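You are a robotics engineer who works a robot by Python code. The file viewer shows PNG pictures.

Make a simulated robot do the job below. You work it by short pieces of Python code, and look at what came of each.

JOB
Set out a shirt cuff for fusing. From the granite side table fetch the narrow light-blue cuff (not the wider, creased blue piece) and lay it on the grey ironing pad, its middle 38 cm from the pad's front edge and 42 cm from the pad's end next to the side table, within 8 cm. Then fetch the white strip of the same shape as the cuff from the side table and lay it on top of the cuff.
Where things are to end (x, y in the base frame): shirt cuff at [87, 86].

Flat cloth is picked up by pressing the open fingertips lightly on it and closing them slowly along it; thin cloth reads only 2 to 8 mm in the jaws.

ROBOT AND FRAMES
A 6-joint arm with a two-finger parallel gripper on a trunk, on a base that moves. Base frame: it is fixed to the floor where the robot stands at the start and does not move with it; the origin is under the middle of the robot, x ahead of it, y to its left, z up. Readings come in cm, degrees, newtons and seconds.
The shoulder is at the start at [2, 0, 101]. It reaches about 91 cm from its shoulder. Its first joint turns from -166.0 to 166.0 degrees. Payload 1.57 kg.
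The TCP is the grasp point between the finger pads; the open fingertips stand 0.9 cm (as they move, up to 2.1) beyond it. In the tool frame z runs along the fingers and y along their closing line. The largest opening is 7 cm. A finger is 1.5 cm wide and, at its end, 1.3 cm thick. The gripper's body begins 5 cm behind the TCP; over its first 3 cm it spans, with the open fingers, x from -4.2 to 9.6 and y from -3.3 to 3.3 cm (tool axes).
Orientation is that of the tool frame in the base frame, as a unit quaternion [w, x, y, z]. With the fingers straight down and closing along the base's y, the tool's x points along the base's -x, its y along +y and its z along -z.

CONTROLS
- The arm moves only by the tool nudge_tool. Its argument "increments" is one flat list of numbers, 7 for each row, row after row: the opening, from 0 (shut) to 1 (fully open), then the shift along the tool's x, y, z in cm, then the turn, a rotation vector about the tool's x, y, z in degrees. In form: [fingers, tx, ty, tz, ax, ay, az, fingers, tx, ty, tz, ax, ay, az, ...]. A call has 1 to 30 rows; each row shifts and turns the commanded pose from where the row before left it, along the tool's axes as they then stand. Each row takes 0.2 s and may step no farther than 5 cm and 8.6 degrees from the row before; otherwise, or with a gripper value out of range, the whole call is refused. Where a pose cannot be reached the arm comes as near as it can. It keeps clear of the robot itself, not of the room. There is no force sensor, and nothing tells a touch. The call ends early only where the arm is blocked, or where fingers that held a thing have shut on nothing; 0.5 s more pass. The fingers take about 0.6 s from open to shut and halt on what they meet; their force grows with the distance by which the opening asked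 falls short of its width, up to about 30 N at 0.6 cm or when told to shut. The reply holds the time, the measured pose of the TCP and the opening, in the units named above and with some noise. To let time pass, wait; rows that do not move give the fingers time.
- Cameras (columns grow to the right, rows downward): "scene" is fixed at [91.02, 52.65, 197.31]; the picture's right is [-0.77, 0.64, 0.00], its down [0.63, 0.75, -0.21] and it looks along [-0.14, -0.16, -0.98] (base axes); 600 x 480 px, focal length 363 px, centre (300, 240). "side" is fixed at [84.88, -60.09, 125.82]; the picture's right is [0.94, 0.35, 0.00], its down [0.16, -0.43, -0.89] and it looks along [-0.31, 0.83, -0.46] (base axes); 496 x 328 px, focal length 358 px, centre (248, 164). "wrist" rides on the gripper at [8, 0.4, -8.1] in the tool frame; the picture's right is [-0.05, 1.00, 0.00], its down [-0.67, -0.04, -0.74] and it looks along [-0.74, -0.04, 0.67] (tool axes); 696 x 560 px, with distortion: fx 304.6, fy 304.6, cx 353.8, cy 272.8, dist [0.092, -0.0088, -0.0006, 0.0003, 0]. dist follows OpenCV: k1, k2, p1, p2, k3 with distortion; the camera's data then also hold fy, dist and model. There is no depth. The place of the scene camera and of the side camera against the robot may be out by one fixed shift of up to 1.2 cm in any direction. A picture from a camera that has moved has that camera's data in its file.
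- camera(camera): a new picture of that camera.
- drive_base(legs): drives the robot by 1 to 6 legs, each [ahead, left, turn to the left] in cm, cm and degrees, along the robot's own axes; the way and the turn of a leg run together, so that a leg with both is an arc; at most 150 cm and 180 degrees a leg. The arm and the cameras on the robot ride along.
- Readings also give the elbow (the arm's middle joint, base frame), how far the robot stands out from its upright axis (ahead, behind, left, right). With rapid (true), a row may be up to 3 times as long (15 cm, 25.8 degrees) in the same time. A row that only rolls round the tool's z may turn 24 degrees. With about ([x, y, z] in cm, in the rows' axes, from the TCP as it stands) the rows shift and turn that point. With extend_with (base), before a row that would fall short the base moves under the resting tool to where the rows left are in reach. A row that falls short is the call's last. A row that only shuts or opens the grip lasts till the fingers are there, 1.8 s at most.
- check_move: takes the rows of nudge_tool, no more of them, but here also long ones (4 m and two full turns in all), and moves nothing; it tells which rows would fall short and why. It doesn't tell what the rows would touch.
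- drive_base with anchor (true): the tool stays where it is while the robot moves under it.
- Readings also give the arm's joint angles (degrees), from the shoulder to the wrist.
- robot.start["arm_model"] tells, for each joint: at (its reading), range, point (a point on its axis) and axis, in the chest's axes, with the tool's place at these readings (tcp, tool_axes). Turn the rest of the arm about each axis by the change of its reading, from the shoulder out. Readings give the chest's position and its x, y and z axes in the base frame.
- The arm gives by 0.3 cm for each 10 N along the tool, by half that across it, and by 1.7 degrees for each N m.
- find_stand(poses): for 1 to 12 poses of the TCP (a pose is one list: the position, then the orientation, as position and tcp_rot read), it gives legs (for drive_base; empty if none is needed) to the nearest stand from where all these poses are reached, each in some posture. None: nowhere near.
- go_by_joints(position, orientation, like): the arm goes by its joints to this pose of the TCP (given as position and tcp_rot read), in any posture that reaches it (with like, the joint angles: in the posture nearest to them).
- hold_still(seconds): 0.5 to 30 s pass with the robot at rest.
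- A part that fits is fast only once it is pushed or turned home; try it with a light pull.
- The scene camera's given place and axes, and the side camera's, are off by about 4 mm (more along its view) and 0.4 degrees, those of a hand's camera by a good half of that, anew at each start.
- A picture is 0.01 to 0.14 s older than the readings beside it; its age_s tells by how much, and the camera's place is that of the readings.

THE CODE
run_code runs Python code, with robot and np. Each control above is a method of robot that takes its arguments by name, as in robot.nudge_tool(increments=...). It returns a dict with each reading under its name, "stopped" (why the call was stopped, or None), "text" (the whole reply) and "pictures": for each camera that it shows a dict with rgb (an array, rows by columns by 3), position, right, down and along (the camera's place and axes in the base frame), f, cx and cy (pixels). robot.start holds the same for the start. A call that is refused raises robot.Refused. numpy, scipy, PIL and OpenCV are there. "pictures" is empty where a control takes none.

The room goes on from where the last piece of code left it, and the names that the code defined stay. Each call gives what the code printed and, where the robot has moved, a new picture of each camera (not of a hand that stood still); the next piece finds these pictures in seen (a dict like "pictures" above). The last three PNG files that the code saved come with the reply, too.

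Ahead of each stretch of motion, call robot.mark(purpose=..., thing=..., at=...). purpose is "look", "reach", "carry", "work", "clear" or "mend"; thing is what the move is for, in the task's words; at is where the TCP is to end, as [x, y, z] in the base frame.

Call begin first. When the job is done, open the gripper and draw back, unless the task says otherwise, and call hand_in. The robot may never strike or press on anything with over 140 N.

Request:
begin()

```text
The code runs in /workdir/runs/start0.
time_s: 0.0
position: [32.34, 22.24, 93.5]
tcp_rot: [0.0, 0.0, 1.0, -0.001]
finger_gap: 6.94
joint angles: [-36.4, 9.8, 0.0, 126.6, 0.0, 43.6, 36.4]
elbow: [10.23, 5.92, 135.95]
robot x, y, heading: [-0.28, -0.31, -0.1]
stands out: [38.2, 32.6, 28.5, 28.5]
chest position: [0.2, 0.21, 100.89]
chest axes: [[1.0, 0.0, -0.0008], [0.0, 1.0, -0.0015], [0.0008, 0.0015, 1.0]]
at 0 s; pictures: scene, wrist, side
```

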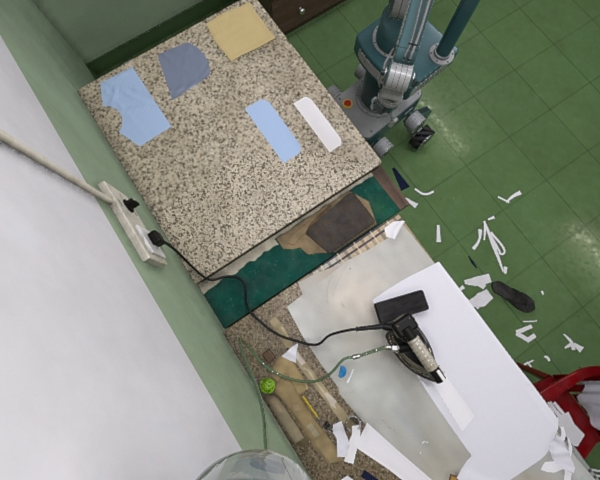

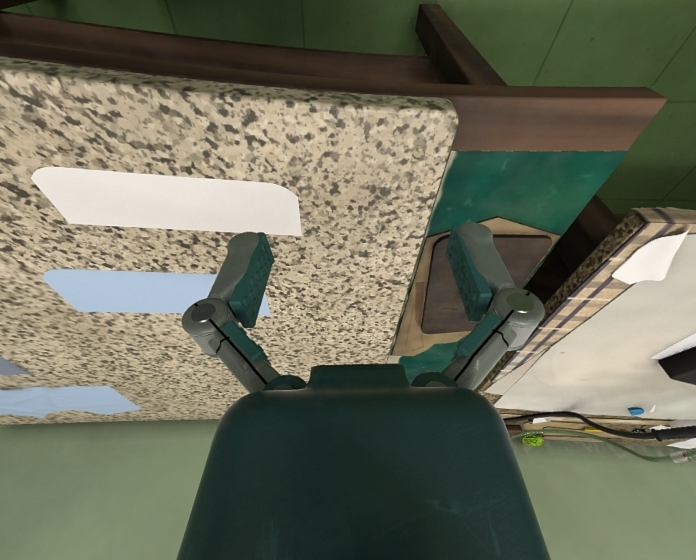

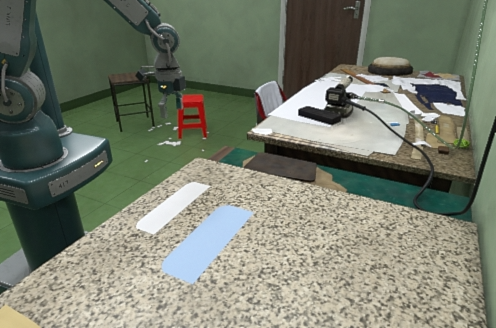

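```python
import cv2
from PIL import Image
S=robot.start
print({k:v for k,v in S.items() if k not in('pictures',)})
for n,p in S['pictures'].items():
    print(n,{k:v for k,v in p.items() if k!='rgb'})
    im=Image.fromarray(p['rgb']); im=im.resize((im.width*2+0,im.height*2),Image.LANCZOS) if n!='side' else im.resize((im.width*3,im.height*3),Image.LANCZOS)
    im.save(n+'.png')
```

```text
{'stopped': None, 'text': 'time_s: 0.0\nposition: [32.34, 22.24, 93.5]\ntcp_rot: [0.0, 0.0, 1.0, -0.001]\nfinger_gap: 6.94\njoint angles: [-36.4, 9.8, 0.0, 126.6, 0.0, 43.6, 36.4]\nelbow: [10.23, 5.92, 135.95]\nrobot x, y, heading: [-0.28, -0.31, -0.1]\nstands out: [38.2, 32.6, 28.5, 28.5]\nchest position: [0.2, 0.21, 100.89]\nchest axes: [[1.0, 0.0, -0.0008], [0.0, 1.0, -0.0015], [0.0008, 0.0015, 1.0]]', 'time_s': 0.0, 'position': [32.34, 22.24, 93.5], 'tcp_rot': [0.0, 0.0, 1.0, -0.001], 'finger_gap': 6.94, 'joint angles': [-36.4, 9.8, 0.0, 126.6, 0.0, 43.6, 36.4], 'elbow': [10.23, 5.92, 135.95], 'robot x, y, heading': [-0.28, -0.31, -0.1], 'stands out': [38.2, 32.6, 28.5, 28.5], 'chest position': [0.2, 0.21, 100.89], 'chest axes': [[1.0, 0.0, -0.0008], [0.0, 1.0, -0.0015], [0.0008, 0.0015, 1.0]], 'arm_model': {'at': [-36.38, 9.8, 0.0, 126.56, 0.03, 43.63, 36.35], 'range': [[-164.0, 164.0], [-84.0, 118.0], [0.0, 0.0], [2.0, 147.0], [-164.0, 164.0], [-115.0, 115.0], [-172.0, 172.0]], 'point': [[1.93, -0.12, -16.64], [1.92, -0.15, 0.11], [3.4, 0.93, 10.82], [9.87, 5.68, 35.17], [18.45, 12.0, 29.52], [31.99, 21.99, 11.94], [31.99, 22.0, 4.94]], 'axis': [[0.0008, 0.0015, -1.0], [-0.5931, 0.8052, 0.0007], [0.0, 0.0, 0.0], [-0.5931, 0.8052, 0.0007], [0.5563, 0.4104, -0.7226], [-0.5927, 0.8054, 0.0011], [0.0008, 0.0019, -1.0]], 'slides': [False, False, False, False, False, False, False], 'tcp':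 [32.0, 22.03, -7.17], 'tool_axes': [[-1.0, 0.0, -0.0008], [0.0, 1.0, 0.0019], [0.0008, 0.0019, -1.0]]}}
scene {'position': array([ 91.02,  52.65, 197.31]), 'right': array([-0.7653,  0.6437,  0.    ]), 'down': array([ 0.6288,  0.7476, -0.2137]), 'along': array([-0.1376, -0.1636, -0.9769]), 'f': 363.1, 'cx': 300.0, 'cy': 240.0, 'age_s': 0.063}
wrist {'position': array([ 24.21,  22.67, 101.69]), 'right': array([ 0.0526,  0.9986, -0.0017]), 'down': array([ 0.6666, -0.0338,  0.7446]), 'along': array([ 0.7435, -0.0403, -0.6675]), 'f': 304.6, 'cx': 353.8, 'cy': 272.8, 'fy': 304.6, 'dist': array([ 0.092 , -0.0088, -0.0006,  0.0003,  0.    ]), 'model': 'radial', 'age_s': 0.04}
side {'position': array([ 84.88, -60.09, 125.82]), 'right': array([0.9358, 0.3525, 0.    ]), 'down': array([ 0.1617, -0.4294, -0.8885]), 'along': array([-0.3132,  0.8315, -0.4588]), 'f': 357.5, 'cx': 248.0, 'cy': 164.0, 'age_s': 0.05}
at 0 s; pictures: scene.png, wrist.png, side.png
```

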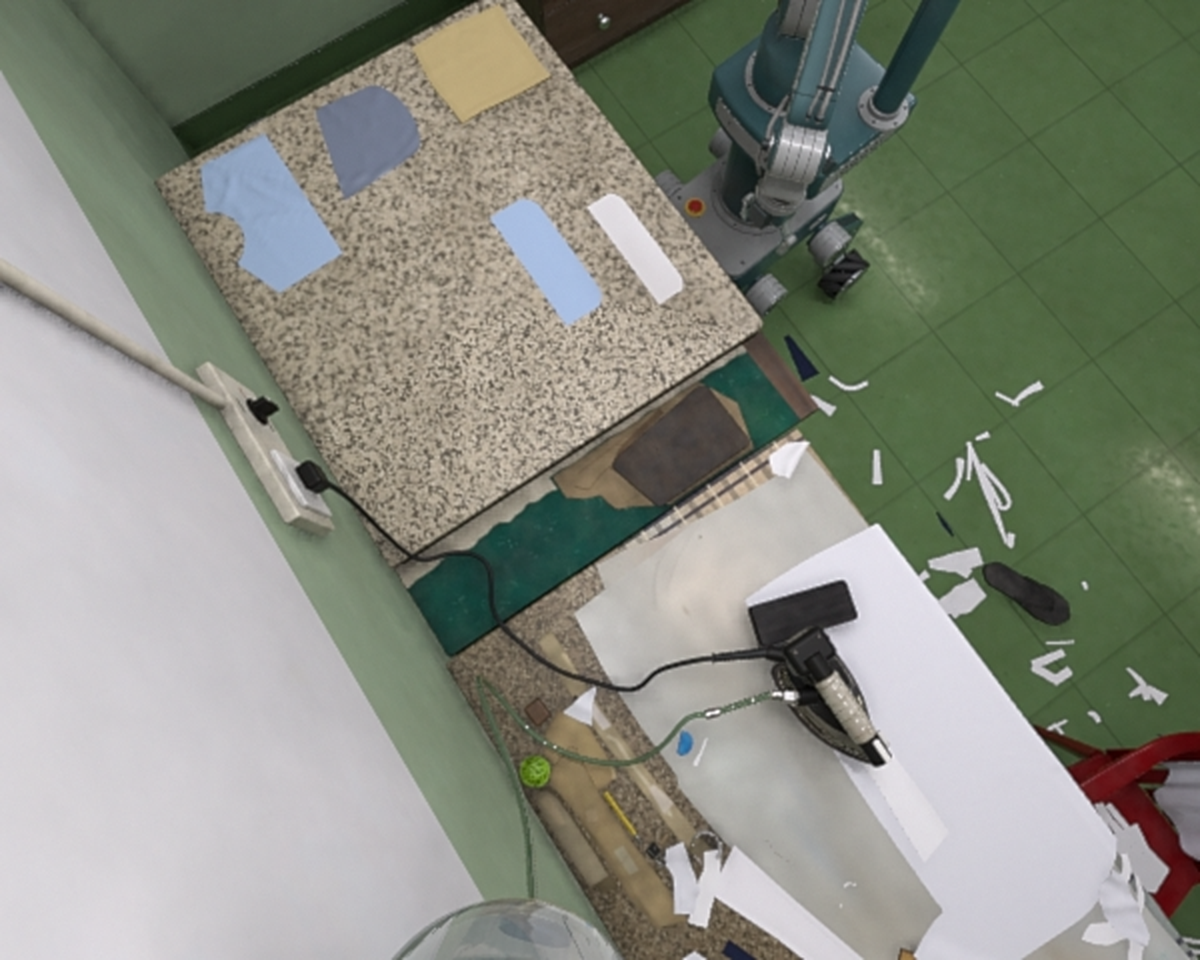

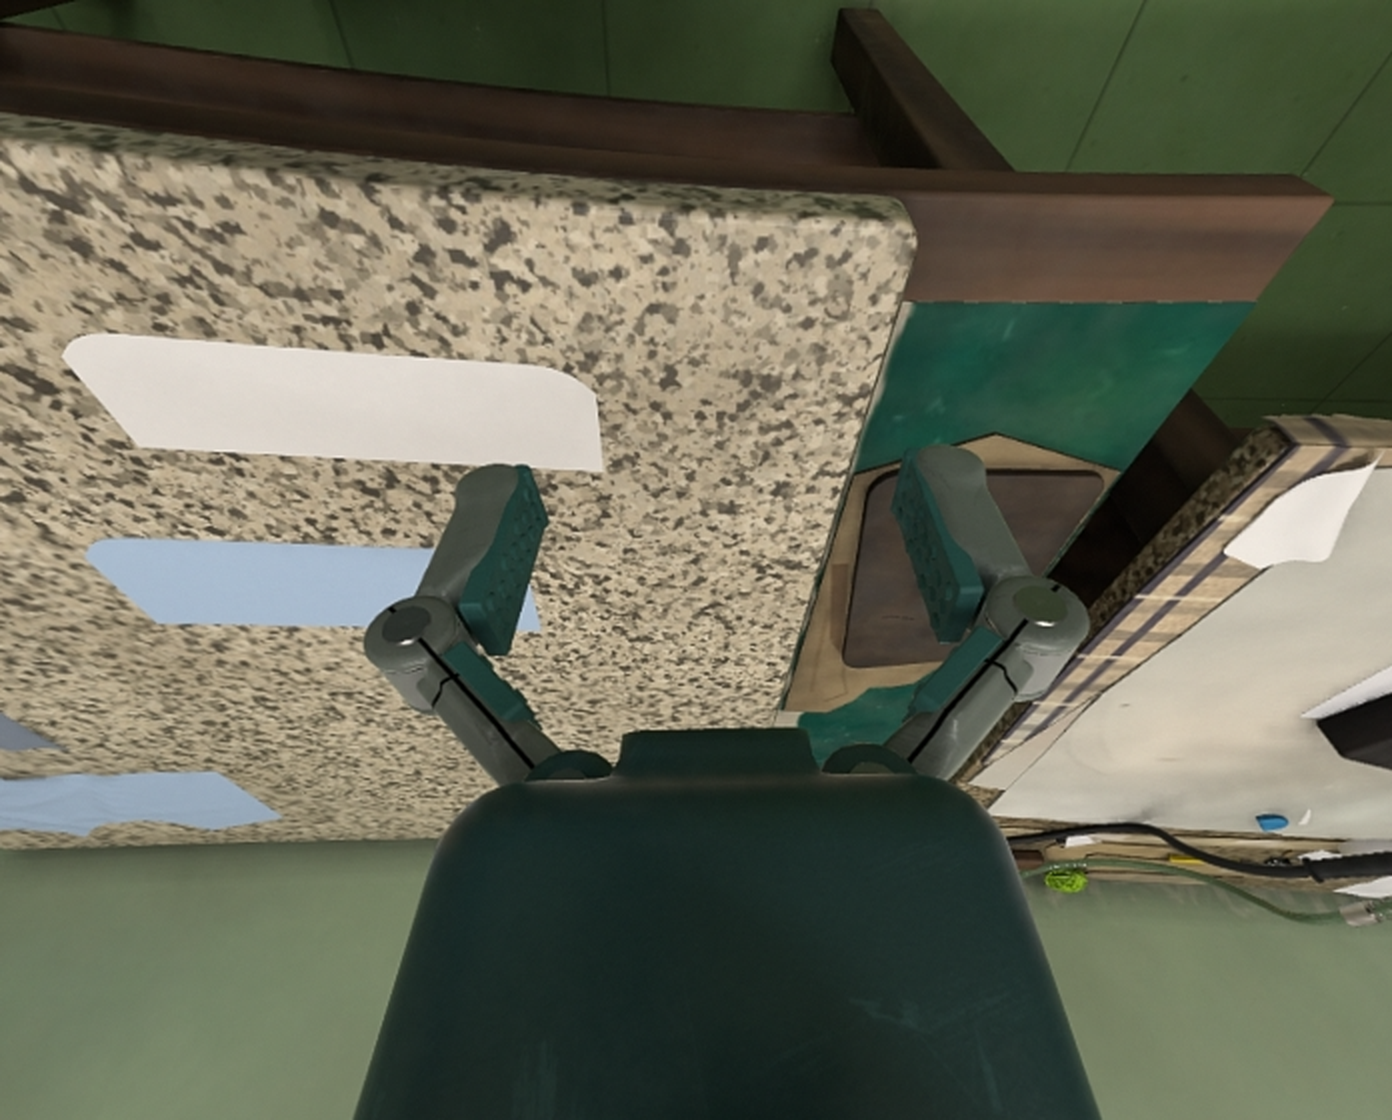

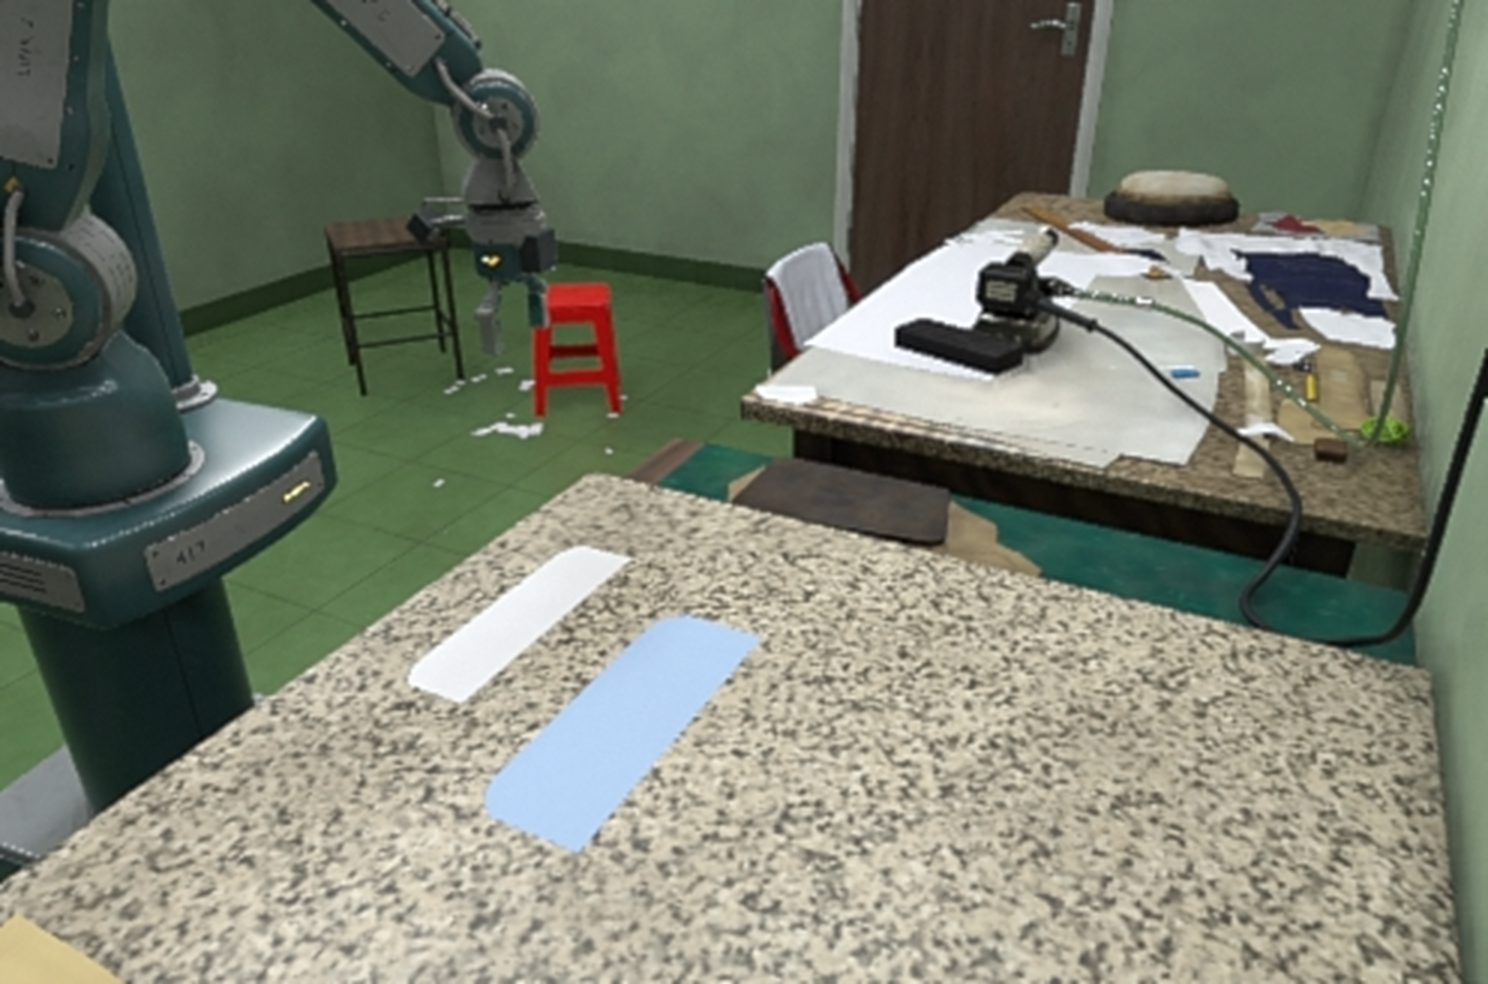

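```python
from scipy.spatial.transform import Rotation as Rot
P0=S['pictures']
def ray(p,u,v):
    if 'dist' in p:
        K=np.array([[p['f'],0,p['cx']],[0,p['fy'],p['cy']],[0,0,1.]])
        x,y=cv2.undistortPoints(np.array([[[u,v]]],float),K,np.array(p['dist'],float))[0,0]
    else:
        x,y=(u-p['cx'])/p['f'],(v-p['cy'])/p['f']
    d=np.array(p['along'])+x*np.array(p['right'])+y*np.array(p['down'])
    return np.array(p['position'],float),d/np.linalg.norm(d)
def onz(p,u,v,z):
    o,d=ray(p,u,v); return o+d*(z-o[2])/d[2]
def tri(obs):
    A=np.zeros((3,3));b=np.zeros(3);rs=[]
    for p,u,v in obs:
        o,d=ray(p,u,v);M=np.eye(3)-np.outer(d,d);A+=M;b+=M@o;rs.append((o,M))
    X=np.linalg.solve(A,b)
    return X.round(2),[round(float(np.linalg.norm(M@(X-o))),2) for o,M in rs]
def proj(p,X):
    X=np.atleast_2d(X)-np.array(p['position'])
    z=X@np.array(p['along']);x=X@np.array(p['right'])/z;y=X@np.array(p['down'])/z
    if 'dist' in p:
        k1,k2,p1,p2,k3=p['dist'];r2=x*x+y*y;c=1+k1*r2+k2*r2**2+k3*r2**3
        x,y=x*c+2*p1*x*y+p2*(r2+2*x*x),y*c+p1*(r2+2*y*y)+2*p2*x*y
        x=np.where((r2>4.5)|(z<=0),1e4,x)
        return np.stack([x*p['f']+p['cx'],y*p['fy']+p['cy']],1)
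    return np.stack([x*p['f']+p['cx'],y*p['f']+p['cy']],1)
def ortho(p,z,x0,x1,y0,y1,s=8,grid=10,name=None):
    # picture: up = +x, left = +y
    xs=np.arange(x1,x0,-1/s);ys=np.arange(y1,y0,-1/s)
    XX,YY=np.meshgrid(xs,ys,indexing='ij')
    uv=proj(p,np.stack([XX.ravel(),YY.ravel(),np.full(XX.size,z)],1)).reshape(*XX.shape,2).astype(np.float32)
    im=cv2.remap(p['rgb'],uv[...,0],uv[...,1],cv2.INTER_CUBIC)
    if grid:
        for x in np.arange(np.ceil(x0/grid)*grid,x1,grid):
            r=int((x1-x)*s);cv2.line(im,(0,r),(im.shape[1],r),(255,0,0),1);cv2.putText(im,'x%g'%x,(2,r-2),0,0.45,(255,255,0),1)
        for y in np.arange(np.ceil(y0/grid)*grid,y1,grid):
            c=int((y1-y)*s);cv2.line(im,(c,0),(c,im.shape[0]),(255,0,0),1);cv2.putText(im,'y%g'%y,(c+2,12),0,0.45,(255,255,0),1)
    if name: Image.fromarray(im).save(name)
    return im
sc,wr,sd=P0['scene'],P0['wrist'],P0['side']
def o2(p,u,v,k): return (p,(u+.5)/k-.5,(v+.5)/k-.5)
pts={'white far-left':[o2(sc,659,304,2),o2(wr,602,471,2),o2(sd,631,558,3)],
'white far-right':[o2(sc,586,208,2),o2(wr,139,447,2),o2(sd,459,703,3)],
'blue far-left':[o2(sc,567,326,2),o2(wr,540,632,2),o2(sd,761,635,3)],
'blue far-right':[o2(sc,490,218,2),o2(wr,160,623,2),o2(sd,577,853,3)],
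'table corner':[o2(sc,762,324,2),o2(wr,915,222,2),o2(sd,590,473,3)],
'chalk':[o2(sc,685,743,2),o2(wr,1272,822,2),o2(sd,1184,373,3)],
'ball':[o2(sc,535,771,2),o2(wr,1066,880,2),o2(sd,1384,431,3)],
'pad corner':[o2(sc,575,613,2),o2(sd,1186,464,3)],
'white sheet corner':[o2(sc,877,524,2),o2(sd,806,346,3)],
'bench corner':[o2(sc,799,430,2),o2(sd,745,398,3),o2(wr,1275,418,2)],
}
for k,v in pts.items():
    print(k,tri(v),[tri([v[i],v[j]])[0] for i in range(len(v)) for j in range(i)])
ortho(sc,78,20,130,-70,170,5,10,'o.png')
```

```text
white far-left (array([45.56, 14.92, 76.35]), [0.78, 0.87, 0.51]) [array([45.39, 15.26, 77.29]), array([45.38, 14.38, 76.23]), array([45.85, 15.3 , 75.92])]
white far-right (array([43.3 , -8.38, 76.12]), [0.85, 1.13, 0.38]) [array([43.39, -7.9 , 76.61]), array([42.96, -8.88, 76.3 ]), array([43.5 , -8.05, 75.78])]
blue far-left (array([60.82,  7.56, 76.35]), [0.74, 0.87, 0.43]) [array([60.66,  7.88, 76.96]), array([60.68,  6.96, 76.33]), array([61.04,  7.99, 76.  ])]
blue far-right (array([ 58.32, -18.12,  76.14]), [0.98, 1.22, 0.4]) [array([ 58.3 , -17.58,  76.65]), array([ 57.98, -18.72,  76.34]), array([ 58.57, -17.74,  75.72])]
table corner (array([33.84, 29.37, 76.33]), [0.48, 0.73, 0.59]) [array([33.89, 29.48, 77.58]), array([33.53, 29.07, 75.92]), array([34.01, 29.74, 75.88])]
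chalk (array([91.34, 73.01, 79.25]), [0.25, 0.16, 0.3]) [array([91.1 , 72.94, 79.46]), array([91.35, 72.99, 79.11]), array([91.63, 73.29, 79.15])]
ball (array([111.43,  61.34,  79.69]), [0.19, 0.35, 0.31]) [array([111.16,  61.33,  80.01]), array([111.46,  61.22,  79.46]), array([111.71,  61.65,  79.6 ])]
pad corner (array([91.82, 46.82, 78.78]), [0.33, 0.33]) [array([91.82, 46.82, 78.78])]
white sheet corner (array([44.68, 67.86, 78.62]), [0.56, 0.56]) [array([44.68, 67.86, 78.62])]
bench corner (array([43.5 , 47.63, 78.33]), [0.73, 0.8, 0.71]) [array([43.59, 47.89, 78.81]), array([43.02, 47.36, 78.11]), array([43.93, 47.71, 78.06])]
at 0 s; pictures: o.png
```

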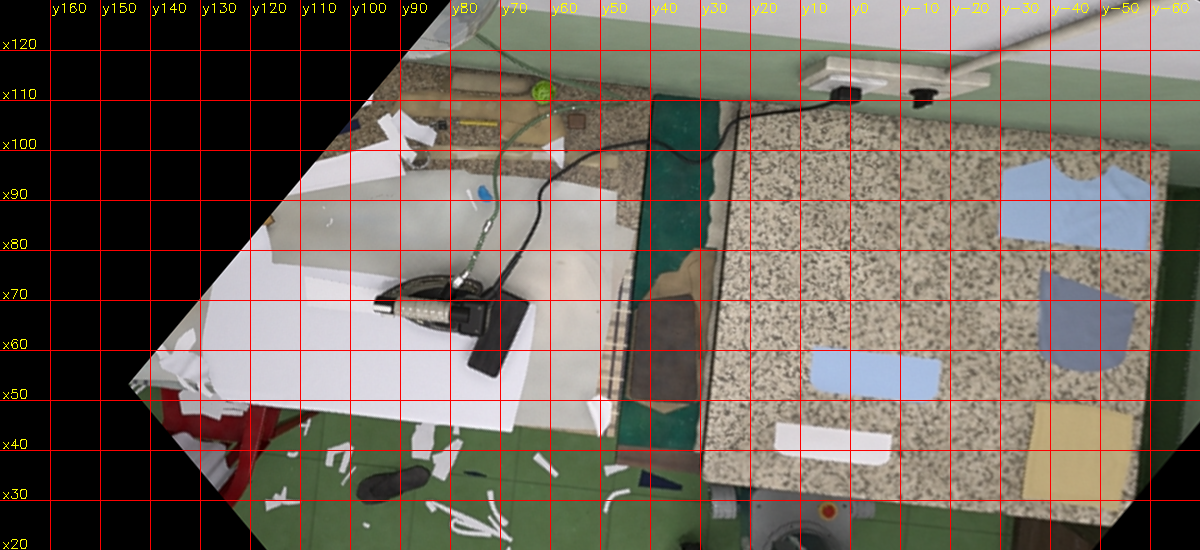

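```python
def crop(p,u0,v0,u1,v1,k,name,marks=None):
    im=cv2.resize(p['rgb'][v0:v1,u0:u1],None,fx=k,fy=k,interpolation=cv2.INTER_CUBIC)
    if marks is not None:
        for u,v in proj(p,np.array(marks,float)):
            cv2.circle(im,(int((u-u0+.5)*k),int((v-v0+.5)*k)),3,(255,0,0),-1)
    Image.fromarray(im).save(name)
def avg(cam,n=5):
    ps=[robot.camera(camera=cam)['pictures'][cam] for i in range(n)]
    p=dict(ps[-1]);p['rgb']=np.mean([q['rgb'] for q in ps],0).round().astype(np.uint8);return p
mk=[[87,86,78.7],[82.5,73,78.7],[91.5,73,78.7],[82.5,99,78.7],[91.5,99,78.7]]
crop(sc,220,260,500,480,5,'a.png',mk)
crop(sd,276,40,496,200,6,'b.png',mk)
crop(wr,480,300,696,480,6,'c.png',mk)
```

```text
at 0 s; pictures: a.png, b.png, c.png
```

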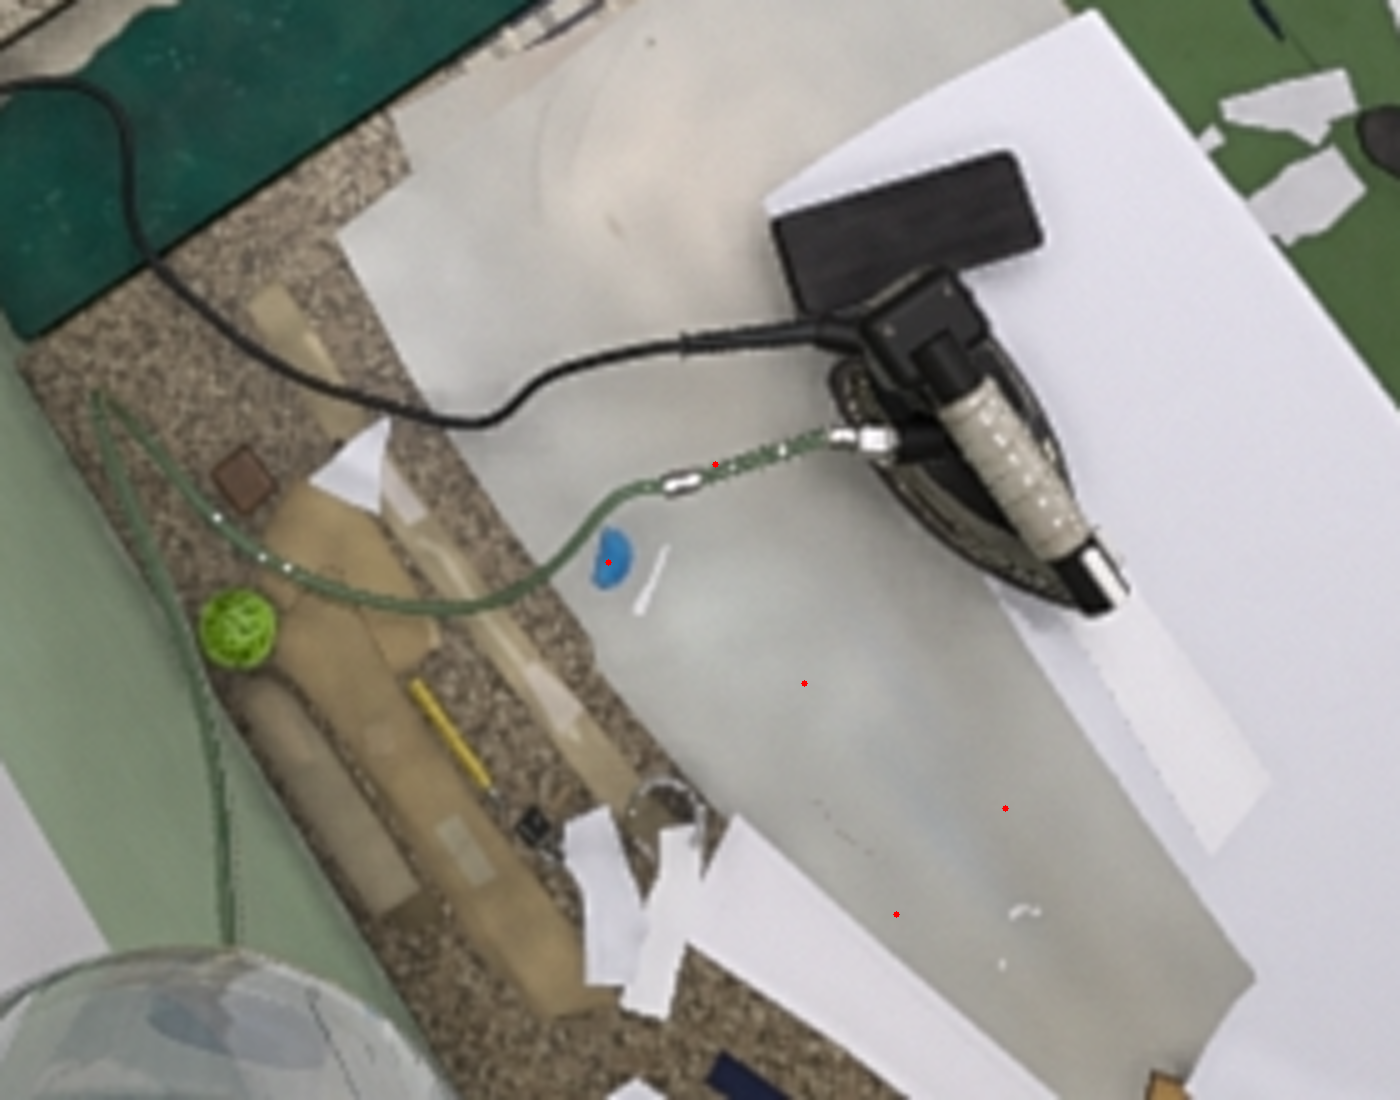

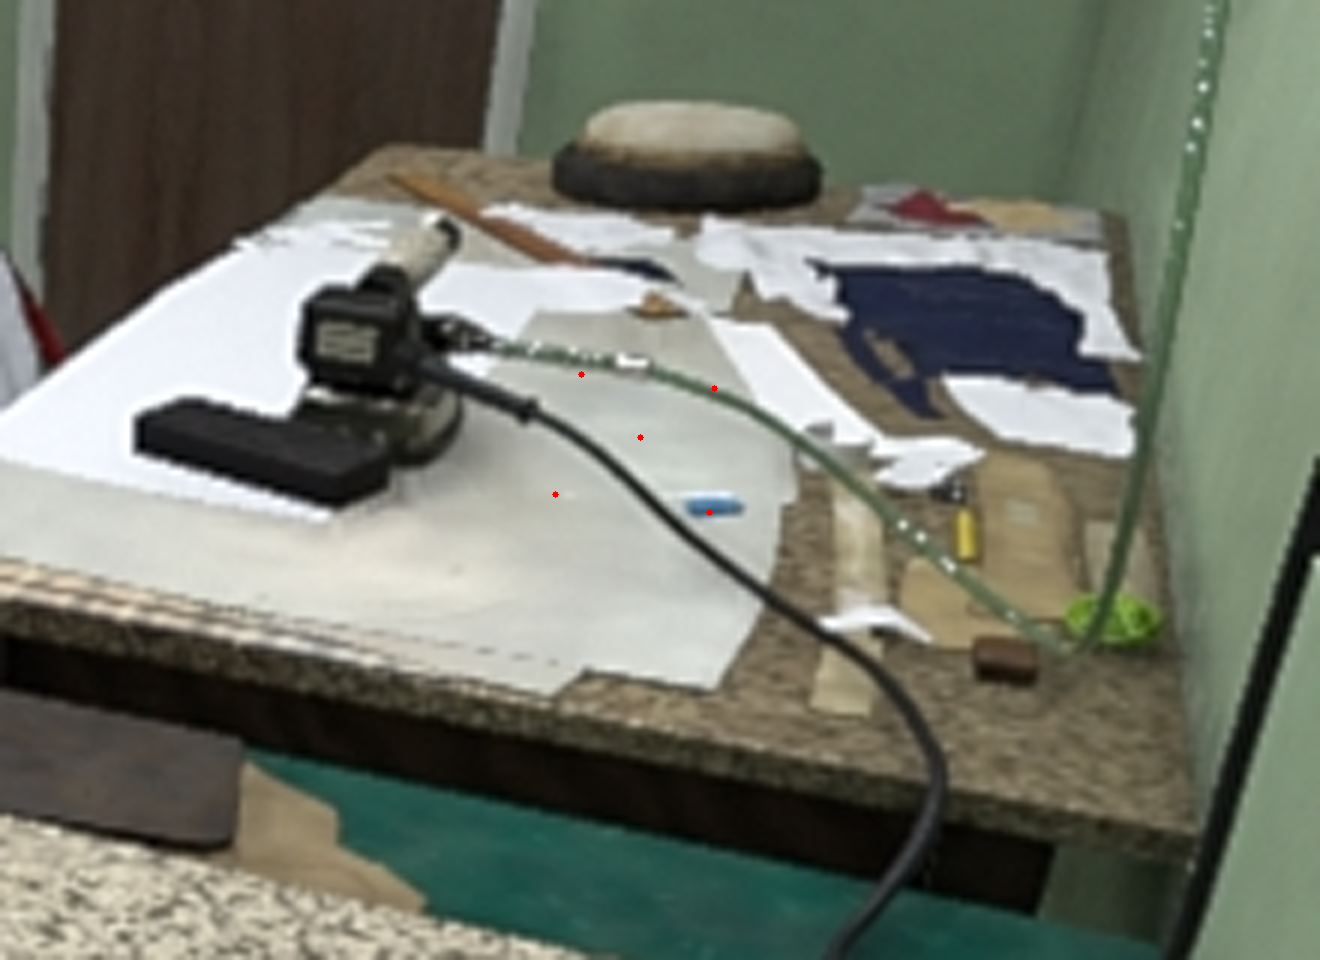

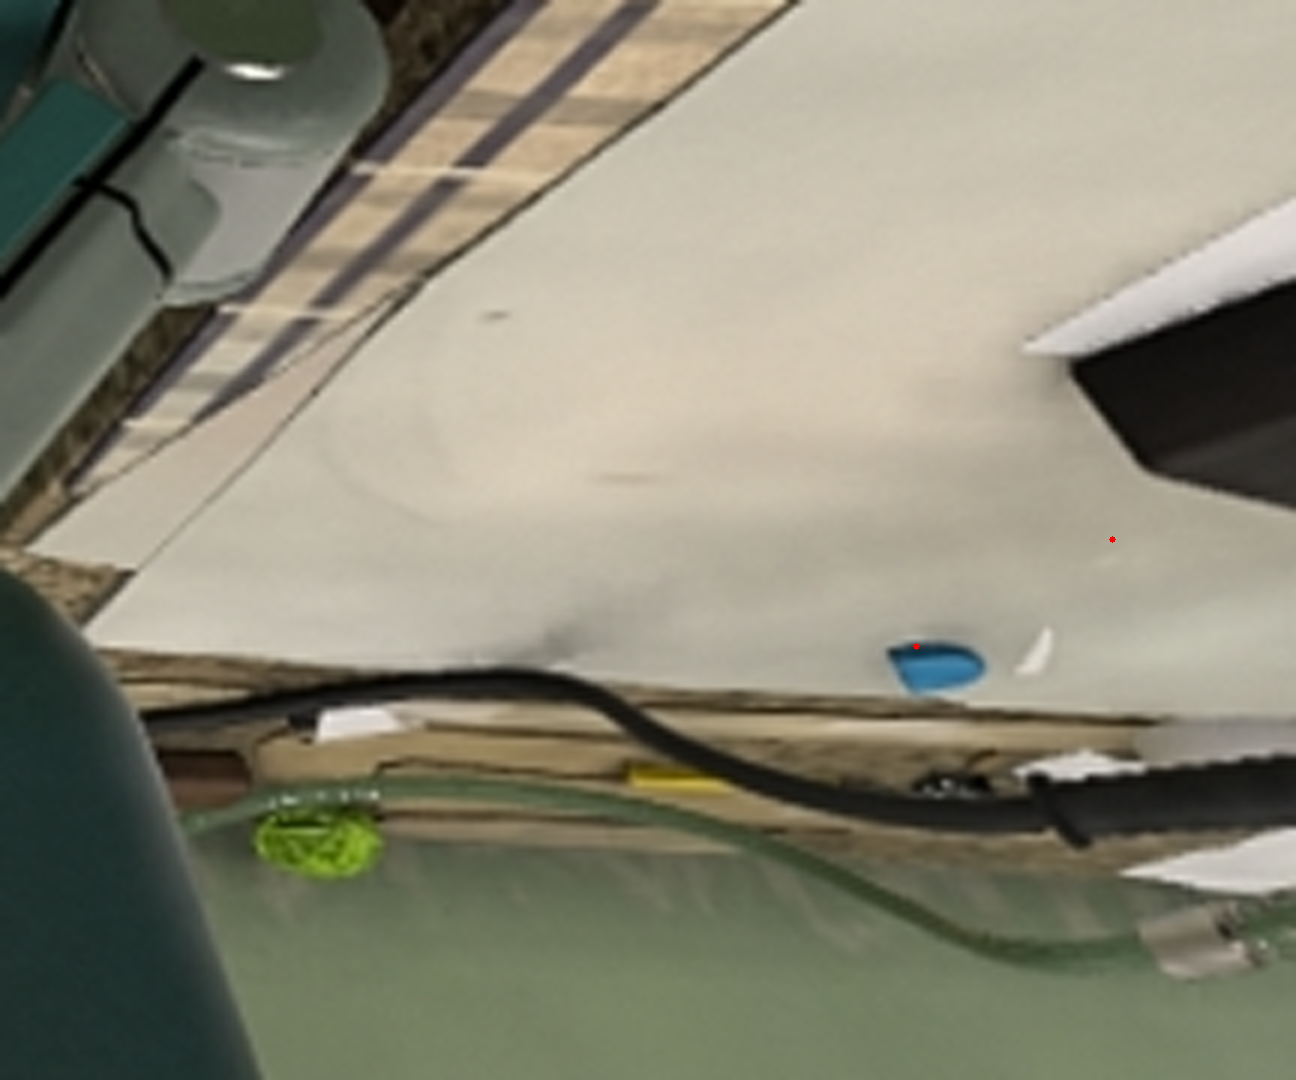

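```python
def oc(p,u,v,u0,v0,k): return (p,u/k+u0-.5,v/k+v0-.5)
A=lambda u,v:oc(sc,u,v,220,260,5)
B=lambda u,v:oc(sd,u,v,276,40,6)
C=lambda u,v:oc(wr,u,v,480,300,6)
for k,v in {'hose ferrule':[A(682,483),B(631,362),C(1195,940)],'hose nut':[A(875,441),B(470,338)],'cord ring':[A(685,345),B(528,408),C(1060,808)],'handle front':[A(1105,580),B(440,225)],'box top':[A(920,325),B(358,297)],'hose low':[A(97,395),B(1070,652)],'sheet corner':[A(764,204),B(328,520),C(1024,350)],'pad corner':[A(338,235),B(716,688),C(84,636)],'chalk':[A(612,558),B(715,502),C(938,670)]}.items():
    print(k,tri(v))
ortho(sc,78.7,40,115,40,130,12,10,'a.png')
ortho(sc,76.2,25,70,-30,35,16,5,'b.png')
ortho(wr,76.2,25,70,-30,35,16,5,'c.png');
```

```text
hose ferrule (array([85.45, 70.82, 88.  ]), [0.14, 0.13, 0.18])
hose nut (array([75.49, 76.58, 87.01]), [0.4, 0.4])
cord ring (array([80.12, 65.45, 86.38]), [0.25, 0.25, 0.02])
handle front (array([71.54, 89.35, 90.9 ]), [0.56, 0.56])
box top (array([69.14, 72.94, 89.86]), [0.04, 0.04])
hose low (array([107.73,  45.23,  83.99]), [1.0, 1.0])
sheet corner (array([69.74, 63.  , 79.13]), [0.37, 0.38, 0.12])
pad corner (array([91.78, 47.24, 78.8 ]), [0.42, 0.37, 0.47])
chalk (array([91.36, 72.94, 79.46]), [0.24, 0.29, 0.13])
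at 0 s; pictures: a.png, b.png, c.png
```

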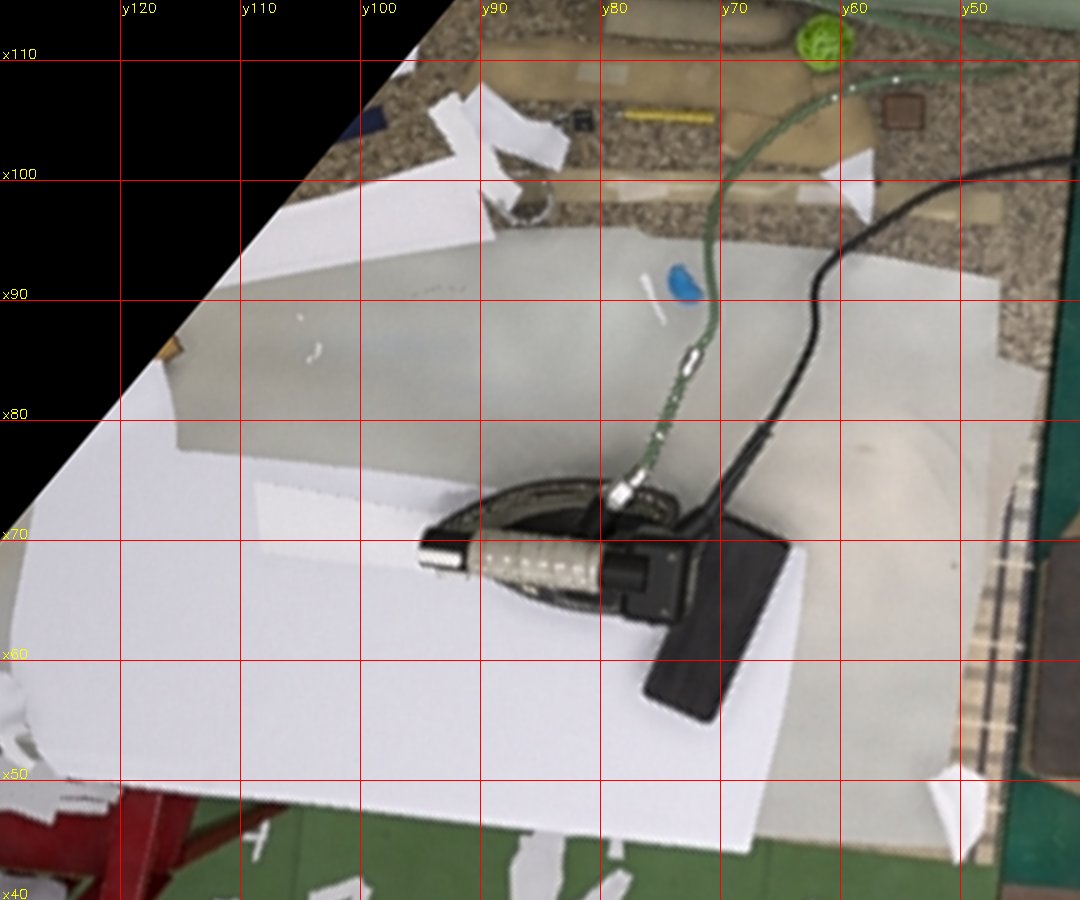

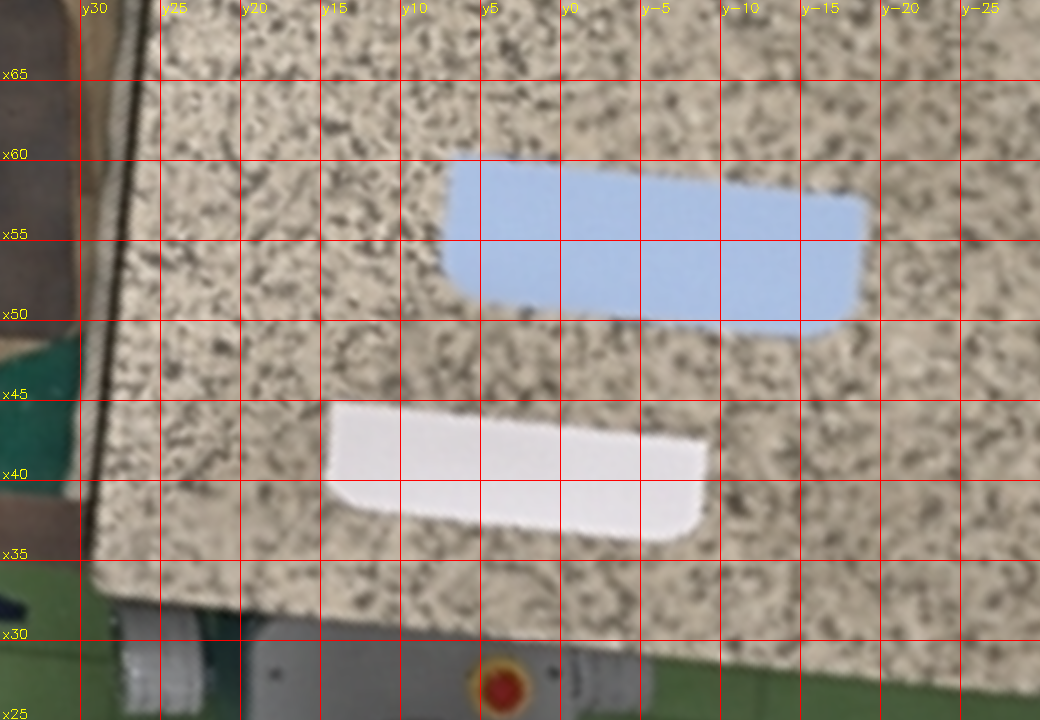

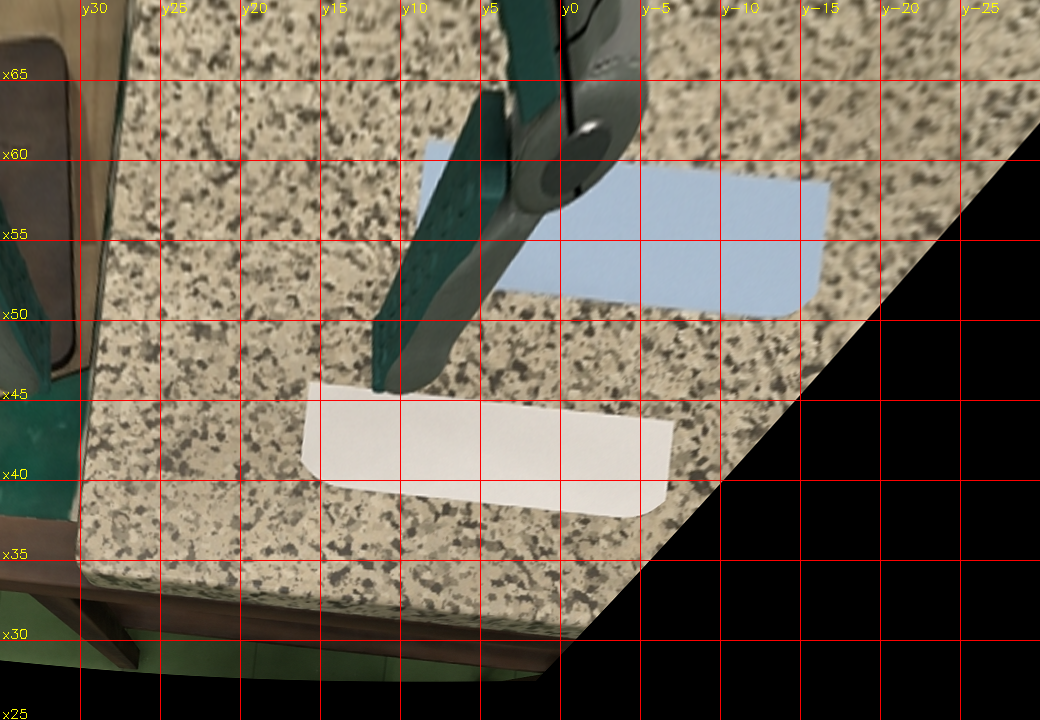

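```python
ortho(sc,3,-50,70,-50,160,6,10,'a.png')
ortho(wr,0,-10,70,-50,160,6,10,'b.png')
crop(sc,300,0,480,220,6,'c.png')
W=lambda u,v:o2(wr,u,v,2)
print('leg foot',[onz(*W(u,v),0).round(1) for u,v in[(838,8),(878,10),(830,60)]])
print('frame corner',tri([W(1333,200),o2(sc,817,412,2)]), tri([W(1255,301),o2(sc,801,420,2),o2(sd,703,441,3)]))
print('bench leg?',[onz(*W(u,v),0).round(1) for u,v in[(1193,390),(1228,428)]])
print('chair',[ (z,onz(*o2(sd,768,285,3),z).round(1),onz(*o2(sd,825,243,3),z).round(1), onz(sc,600,368,z).round(1),onz(sc,535,383,z).round(1),onz(sc,518,364,z).round(1)) for z in (0,20,45,60,70,80)])
# finger linkage in tool frame
R0=Rot.from_quat(np.roll(S['tcp_rot'],-1)).as_matrix();p0=np.array(S['position'])
def toolpt(p,u,v,x,R,pp):
    o,d=ray(p,u,v);o=R.T@(o-pp);d=R.T@d;return (o+d*(x-o[0])/d[0]).round(2)
for nm,(u,v) in {'pivL':(405,625),'pivR':(1040,605),'linkL':(530,765),'linkR':(912,757),'baseL':(570,785),'baseR':(868,778),'tipL':(522,465),'tipR':(918,449)}.items():
    print(nm,[toolpt(*W(u,v),x,R0,p0) for x in (0.75,1.0)])
```

```text
leg foot [array([40.1, 37.5,  0. ]), array([40.6, 42.4,  0. ]), array([44.8, 37.1,  0. ])]
frame corner (array([36.1 , 47.12, 73.52]), [0.1, 0.1]) (array([39.63, 46.31, 73.58]), [0.47, 0.37, 0.46])
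bench leg? [array([ 98.6, 109. ,  -0. ]), array([108.1, 120. ,   0. ])]
chair [(0, array([-57.6, 345. ,   0. ]), array([-55.6, 418.8,   0. ]), array([-11.8, 171.1,   0. ]), array([ 19.4, 154.4,  -0. ]), array([ 19.2, 142.5,   0. ])), (20, array([-35. , 280.6,  20. ]), array([-33.3, 342.6,  20. ]), array([ -1.4, 159.1,  20. ]), array([ 26.6, 144.1,  20. ]), array([ 26.4, 133.4,  20. ])), (45, array([ -6.7, 200.1,  45. ]), array([ -5.4, 247.5,  45. ]), array([ 11.7, 144.1,  45. ]), array([ 35.7, 131.2,  45. ]), array([ 35.6, 122. ,  45. ])), (60, array([ 10.3, 151.8,  60. ]), array([ 11.4, 190.4,  60. ]), array([ 19.5, 135.1,  60. ]), array([ 41.2, 123.5,  60. ]), array([ 41. , 115.2,  60. ])), (70, array([ 21.7, 119.6,  70. ]), array([ 22.5, 152.4,  70. ]), array([ 24.7, 129.1,  70. ]), array([ 44.8, 118.3,  70. ]), array([ 44.7, 110.6,  70. ])), (80, array([33. , 87.4, 80. ]), array([ 33.7, 114.3,  80. ]), array([ 29.9, 123.1,  80. ]), array([ 48.4, 113.2,  80. ]), array([ 48.3, 106.1,  80. ]))]
pivL [array([ 0.75, -4.46, -2.92]), array([ 1.  , -4.29, -3.1 ])]
pivR [array([ 0.75,  4.73, -2.91]), array([ 1.  ,  4.58, -3.09])]
linkL [array([ 0.75, -2.18, -5.09]), array([ 1.  , -2.09, -5.2 ])]
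linkR [array([ 0.75,  2.48, -5.09]), array([ 1.  ,  2.41, -5.2 ])]
baseL [array([ 0.75, -1.64, -5.35]), array([ 1.  , -1.57, -5.45])]
baseR [array([ 0.75,  1.92, -5.34]), array([ 1.  ,  1.87, -5.43])]
tipL [array([ 0.75, -3.47,  0.64]), array([ 1.  , -3.34,  0.34])]
tipR [array([0.75, 3.85, 0.63]), array([1.  , 3.74, 0.33])]
at 0 s; pictures: a.png, b.png, c.png
```

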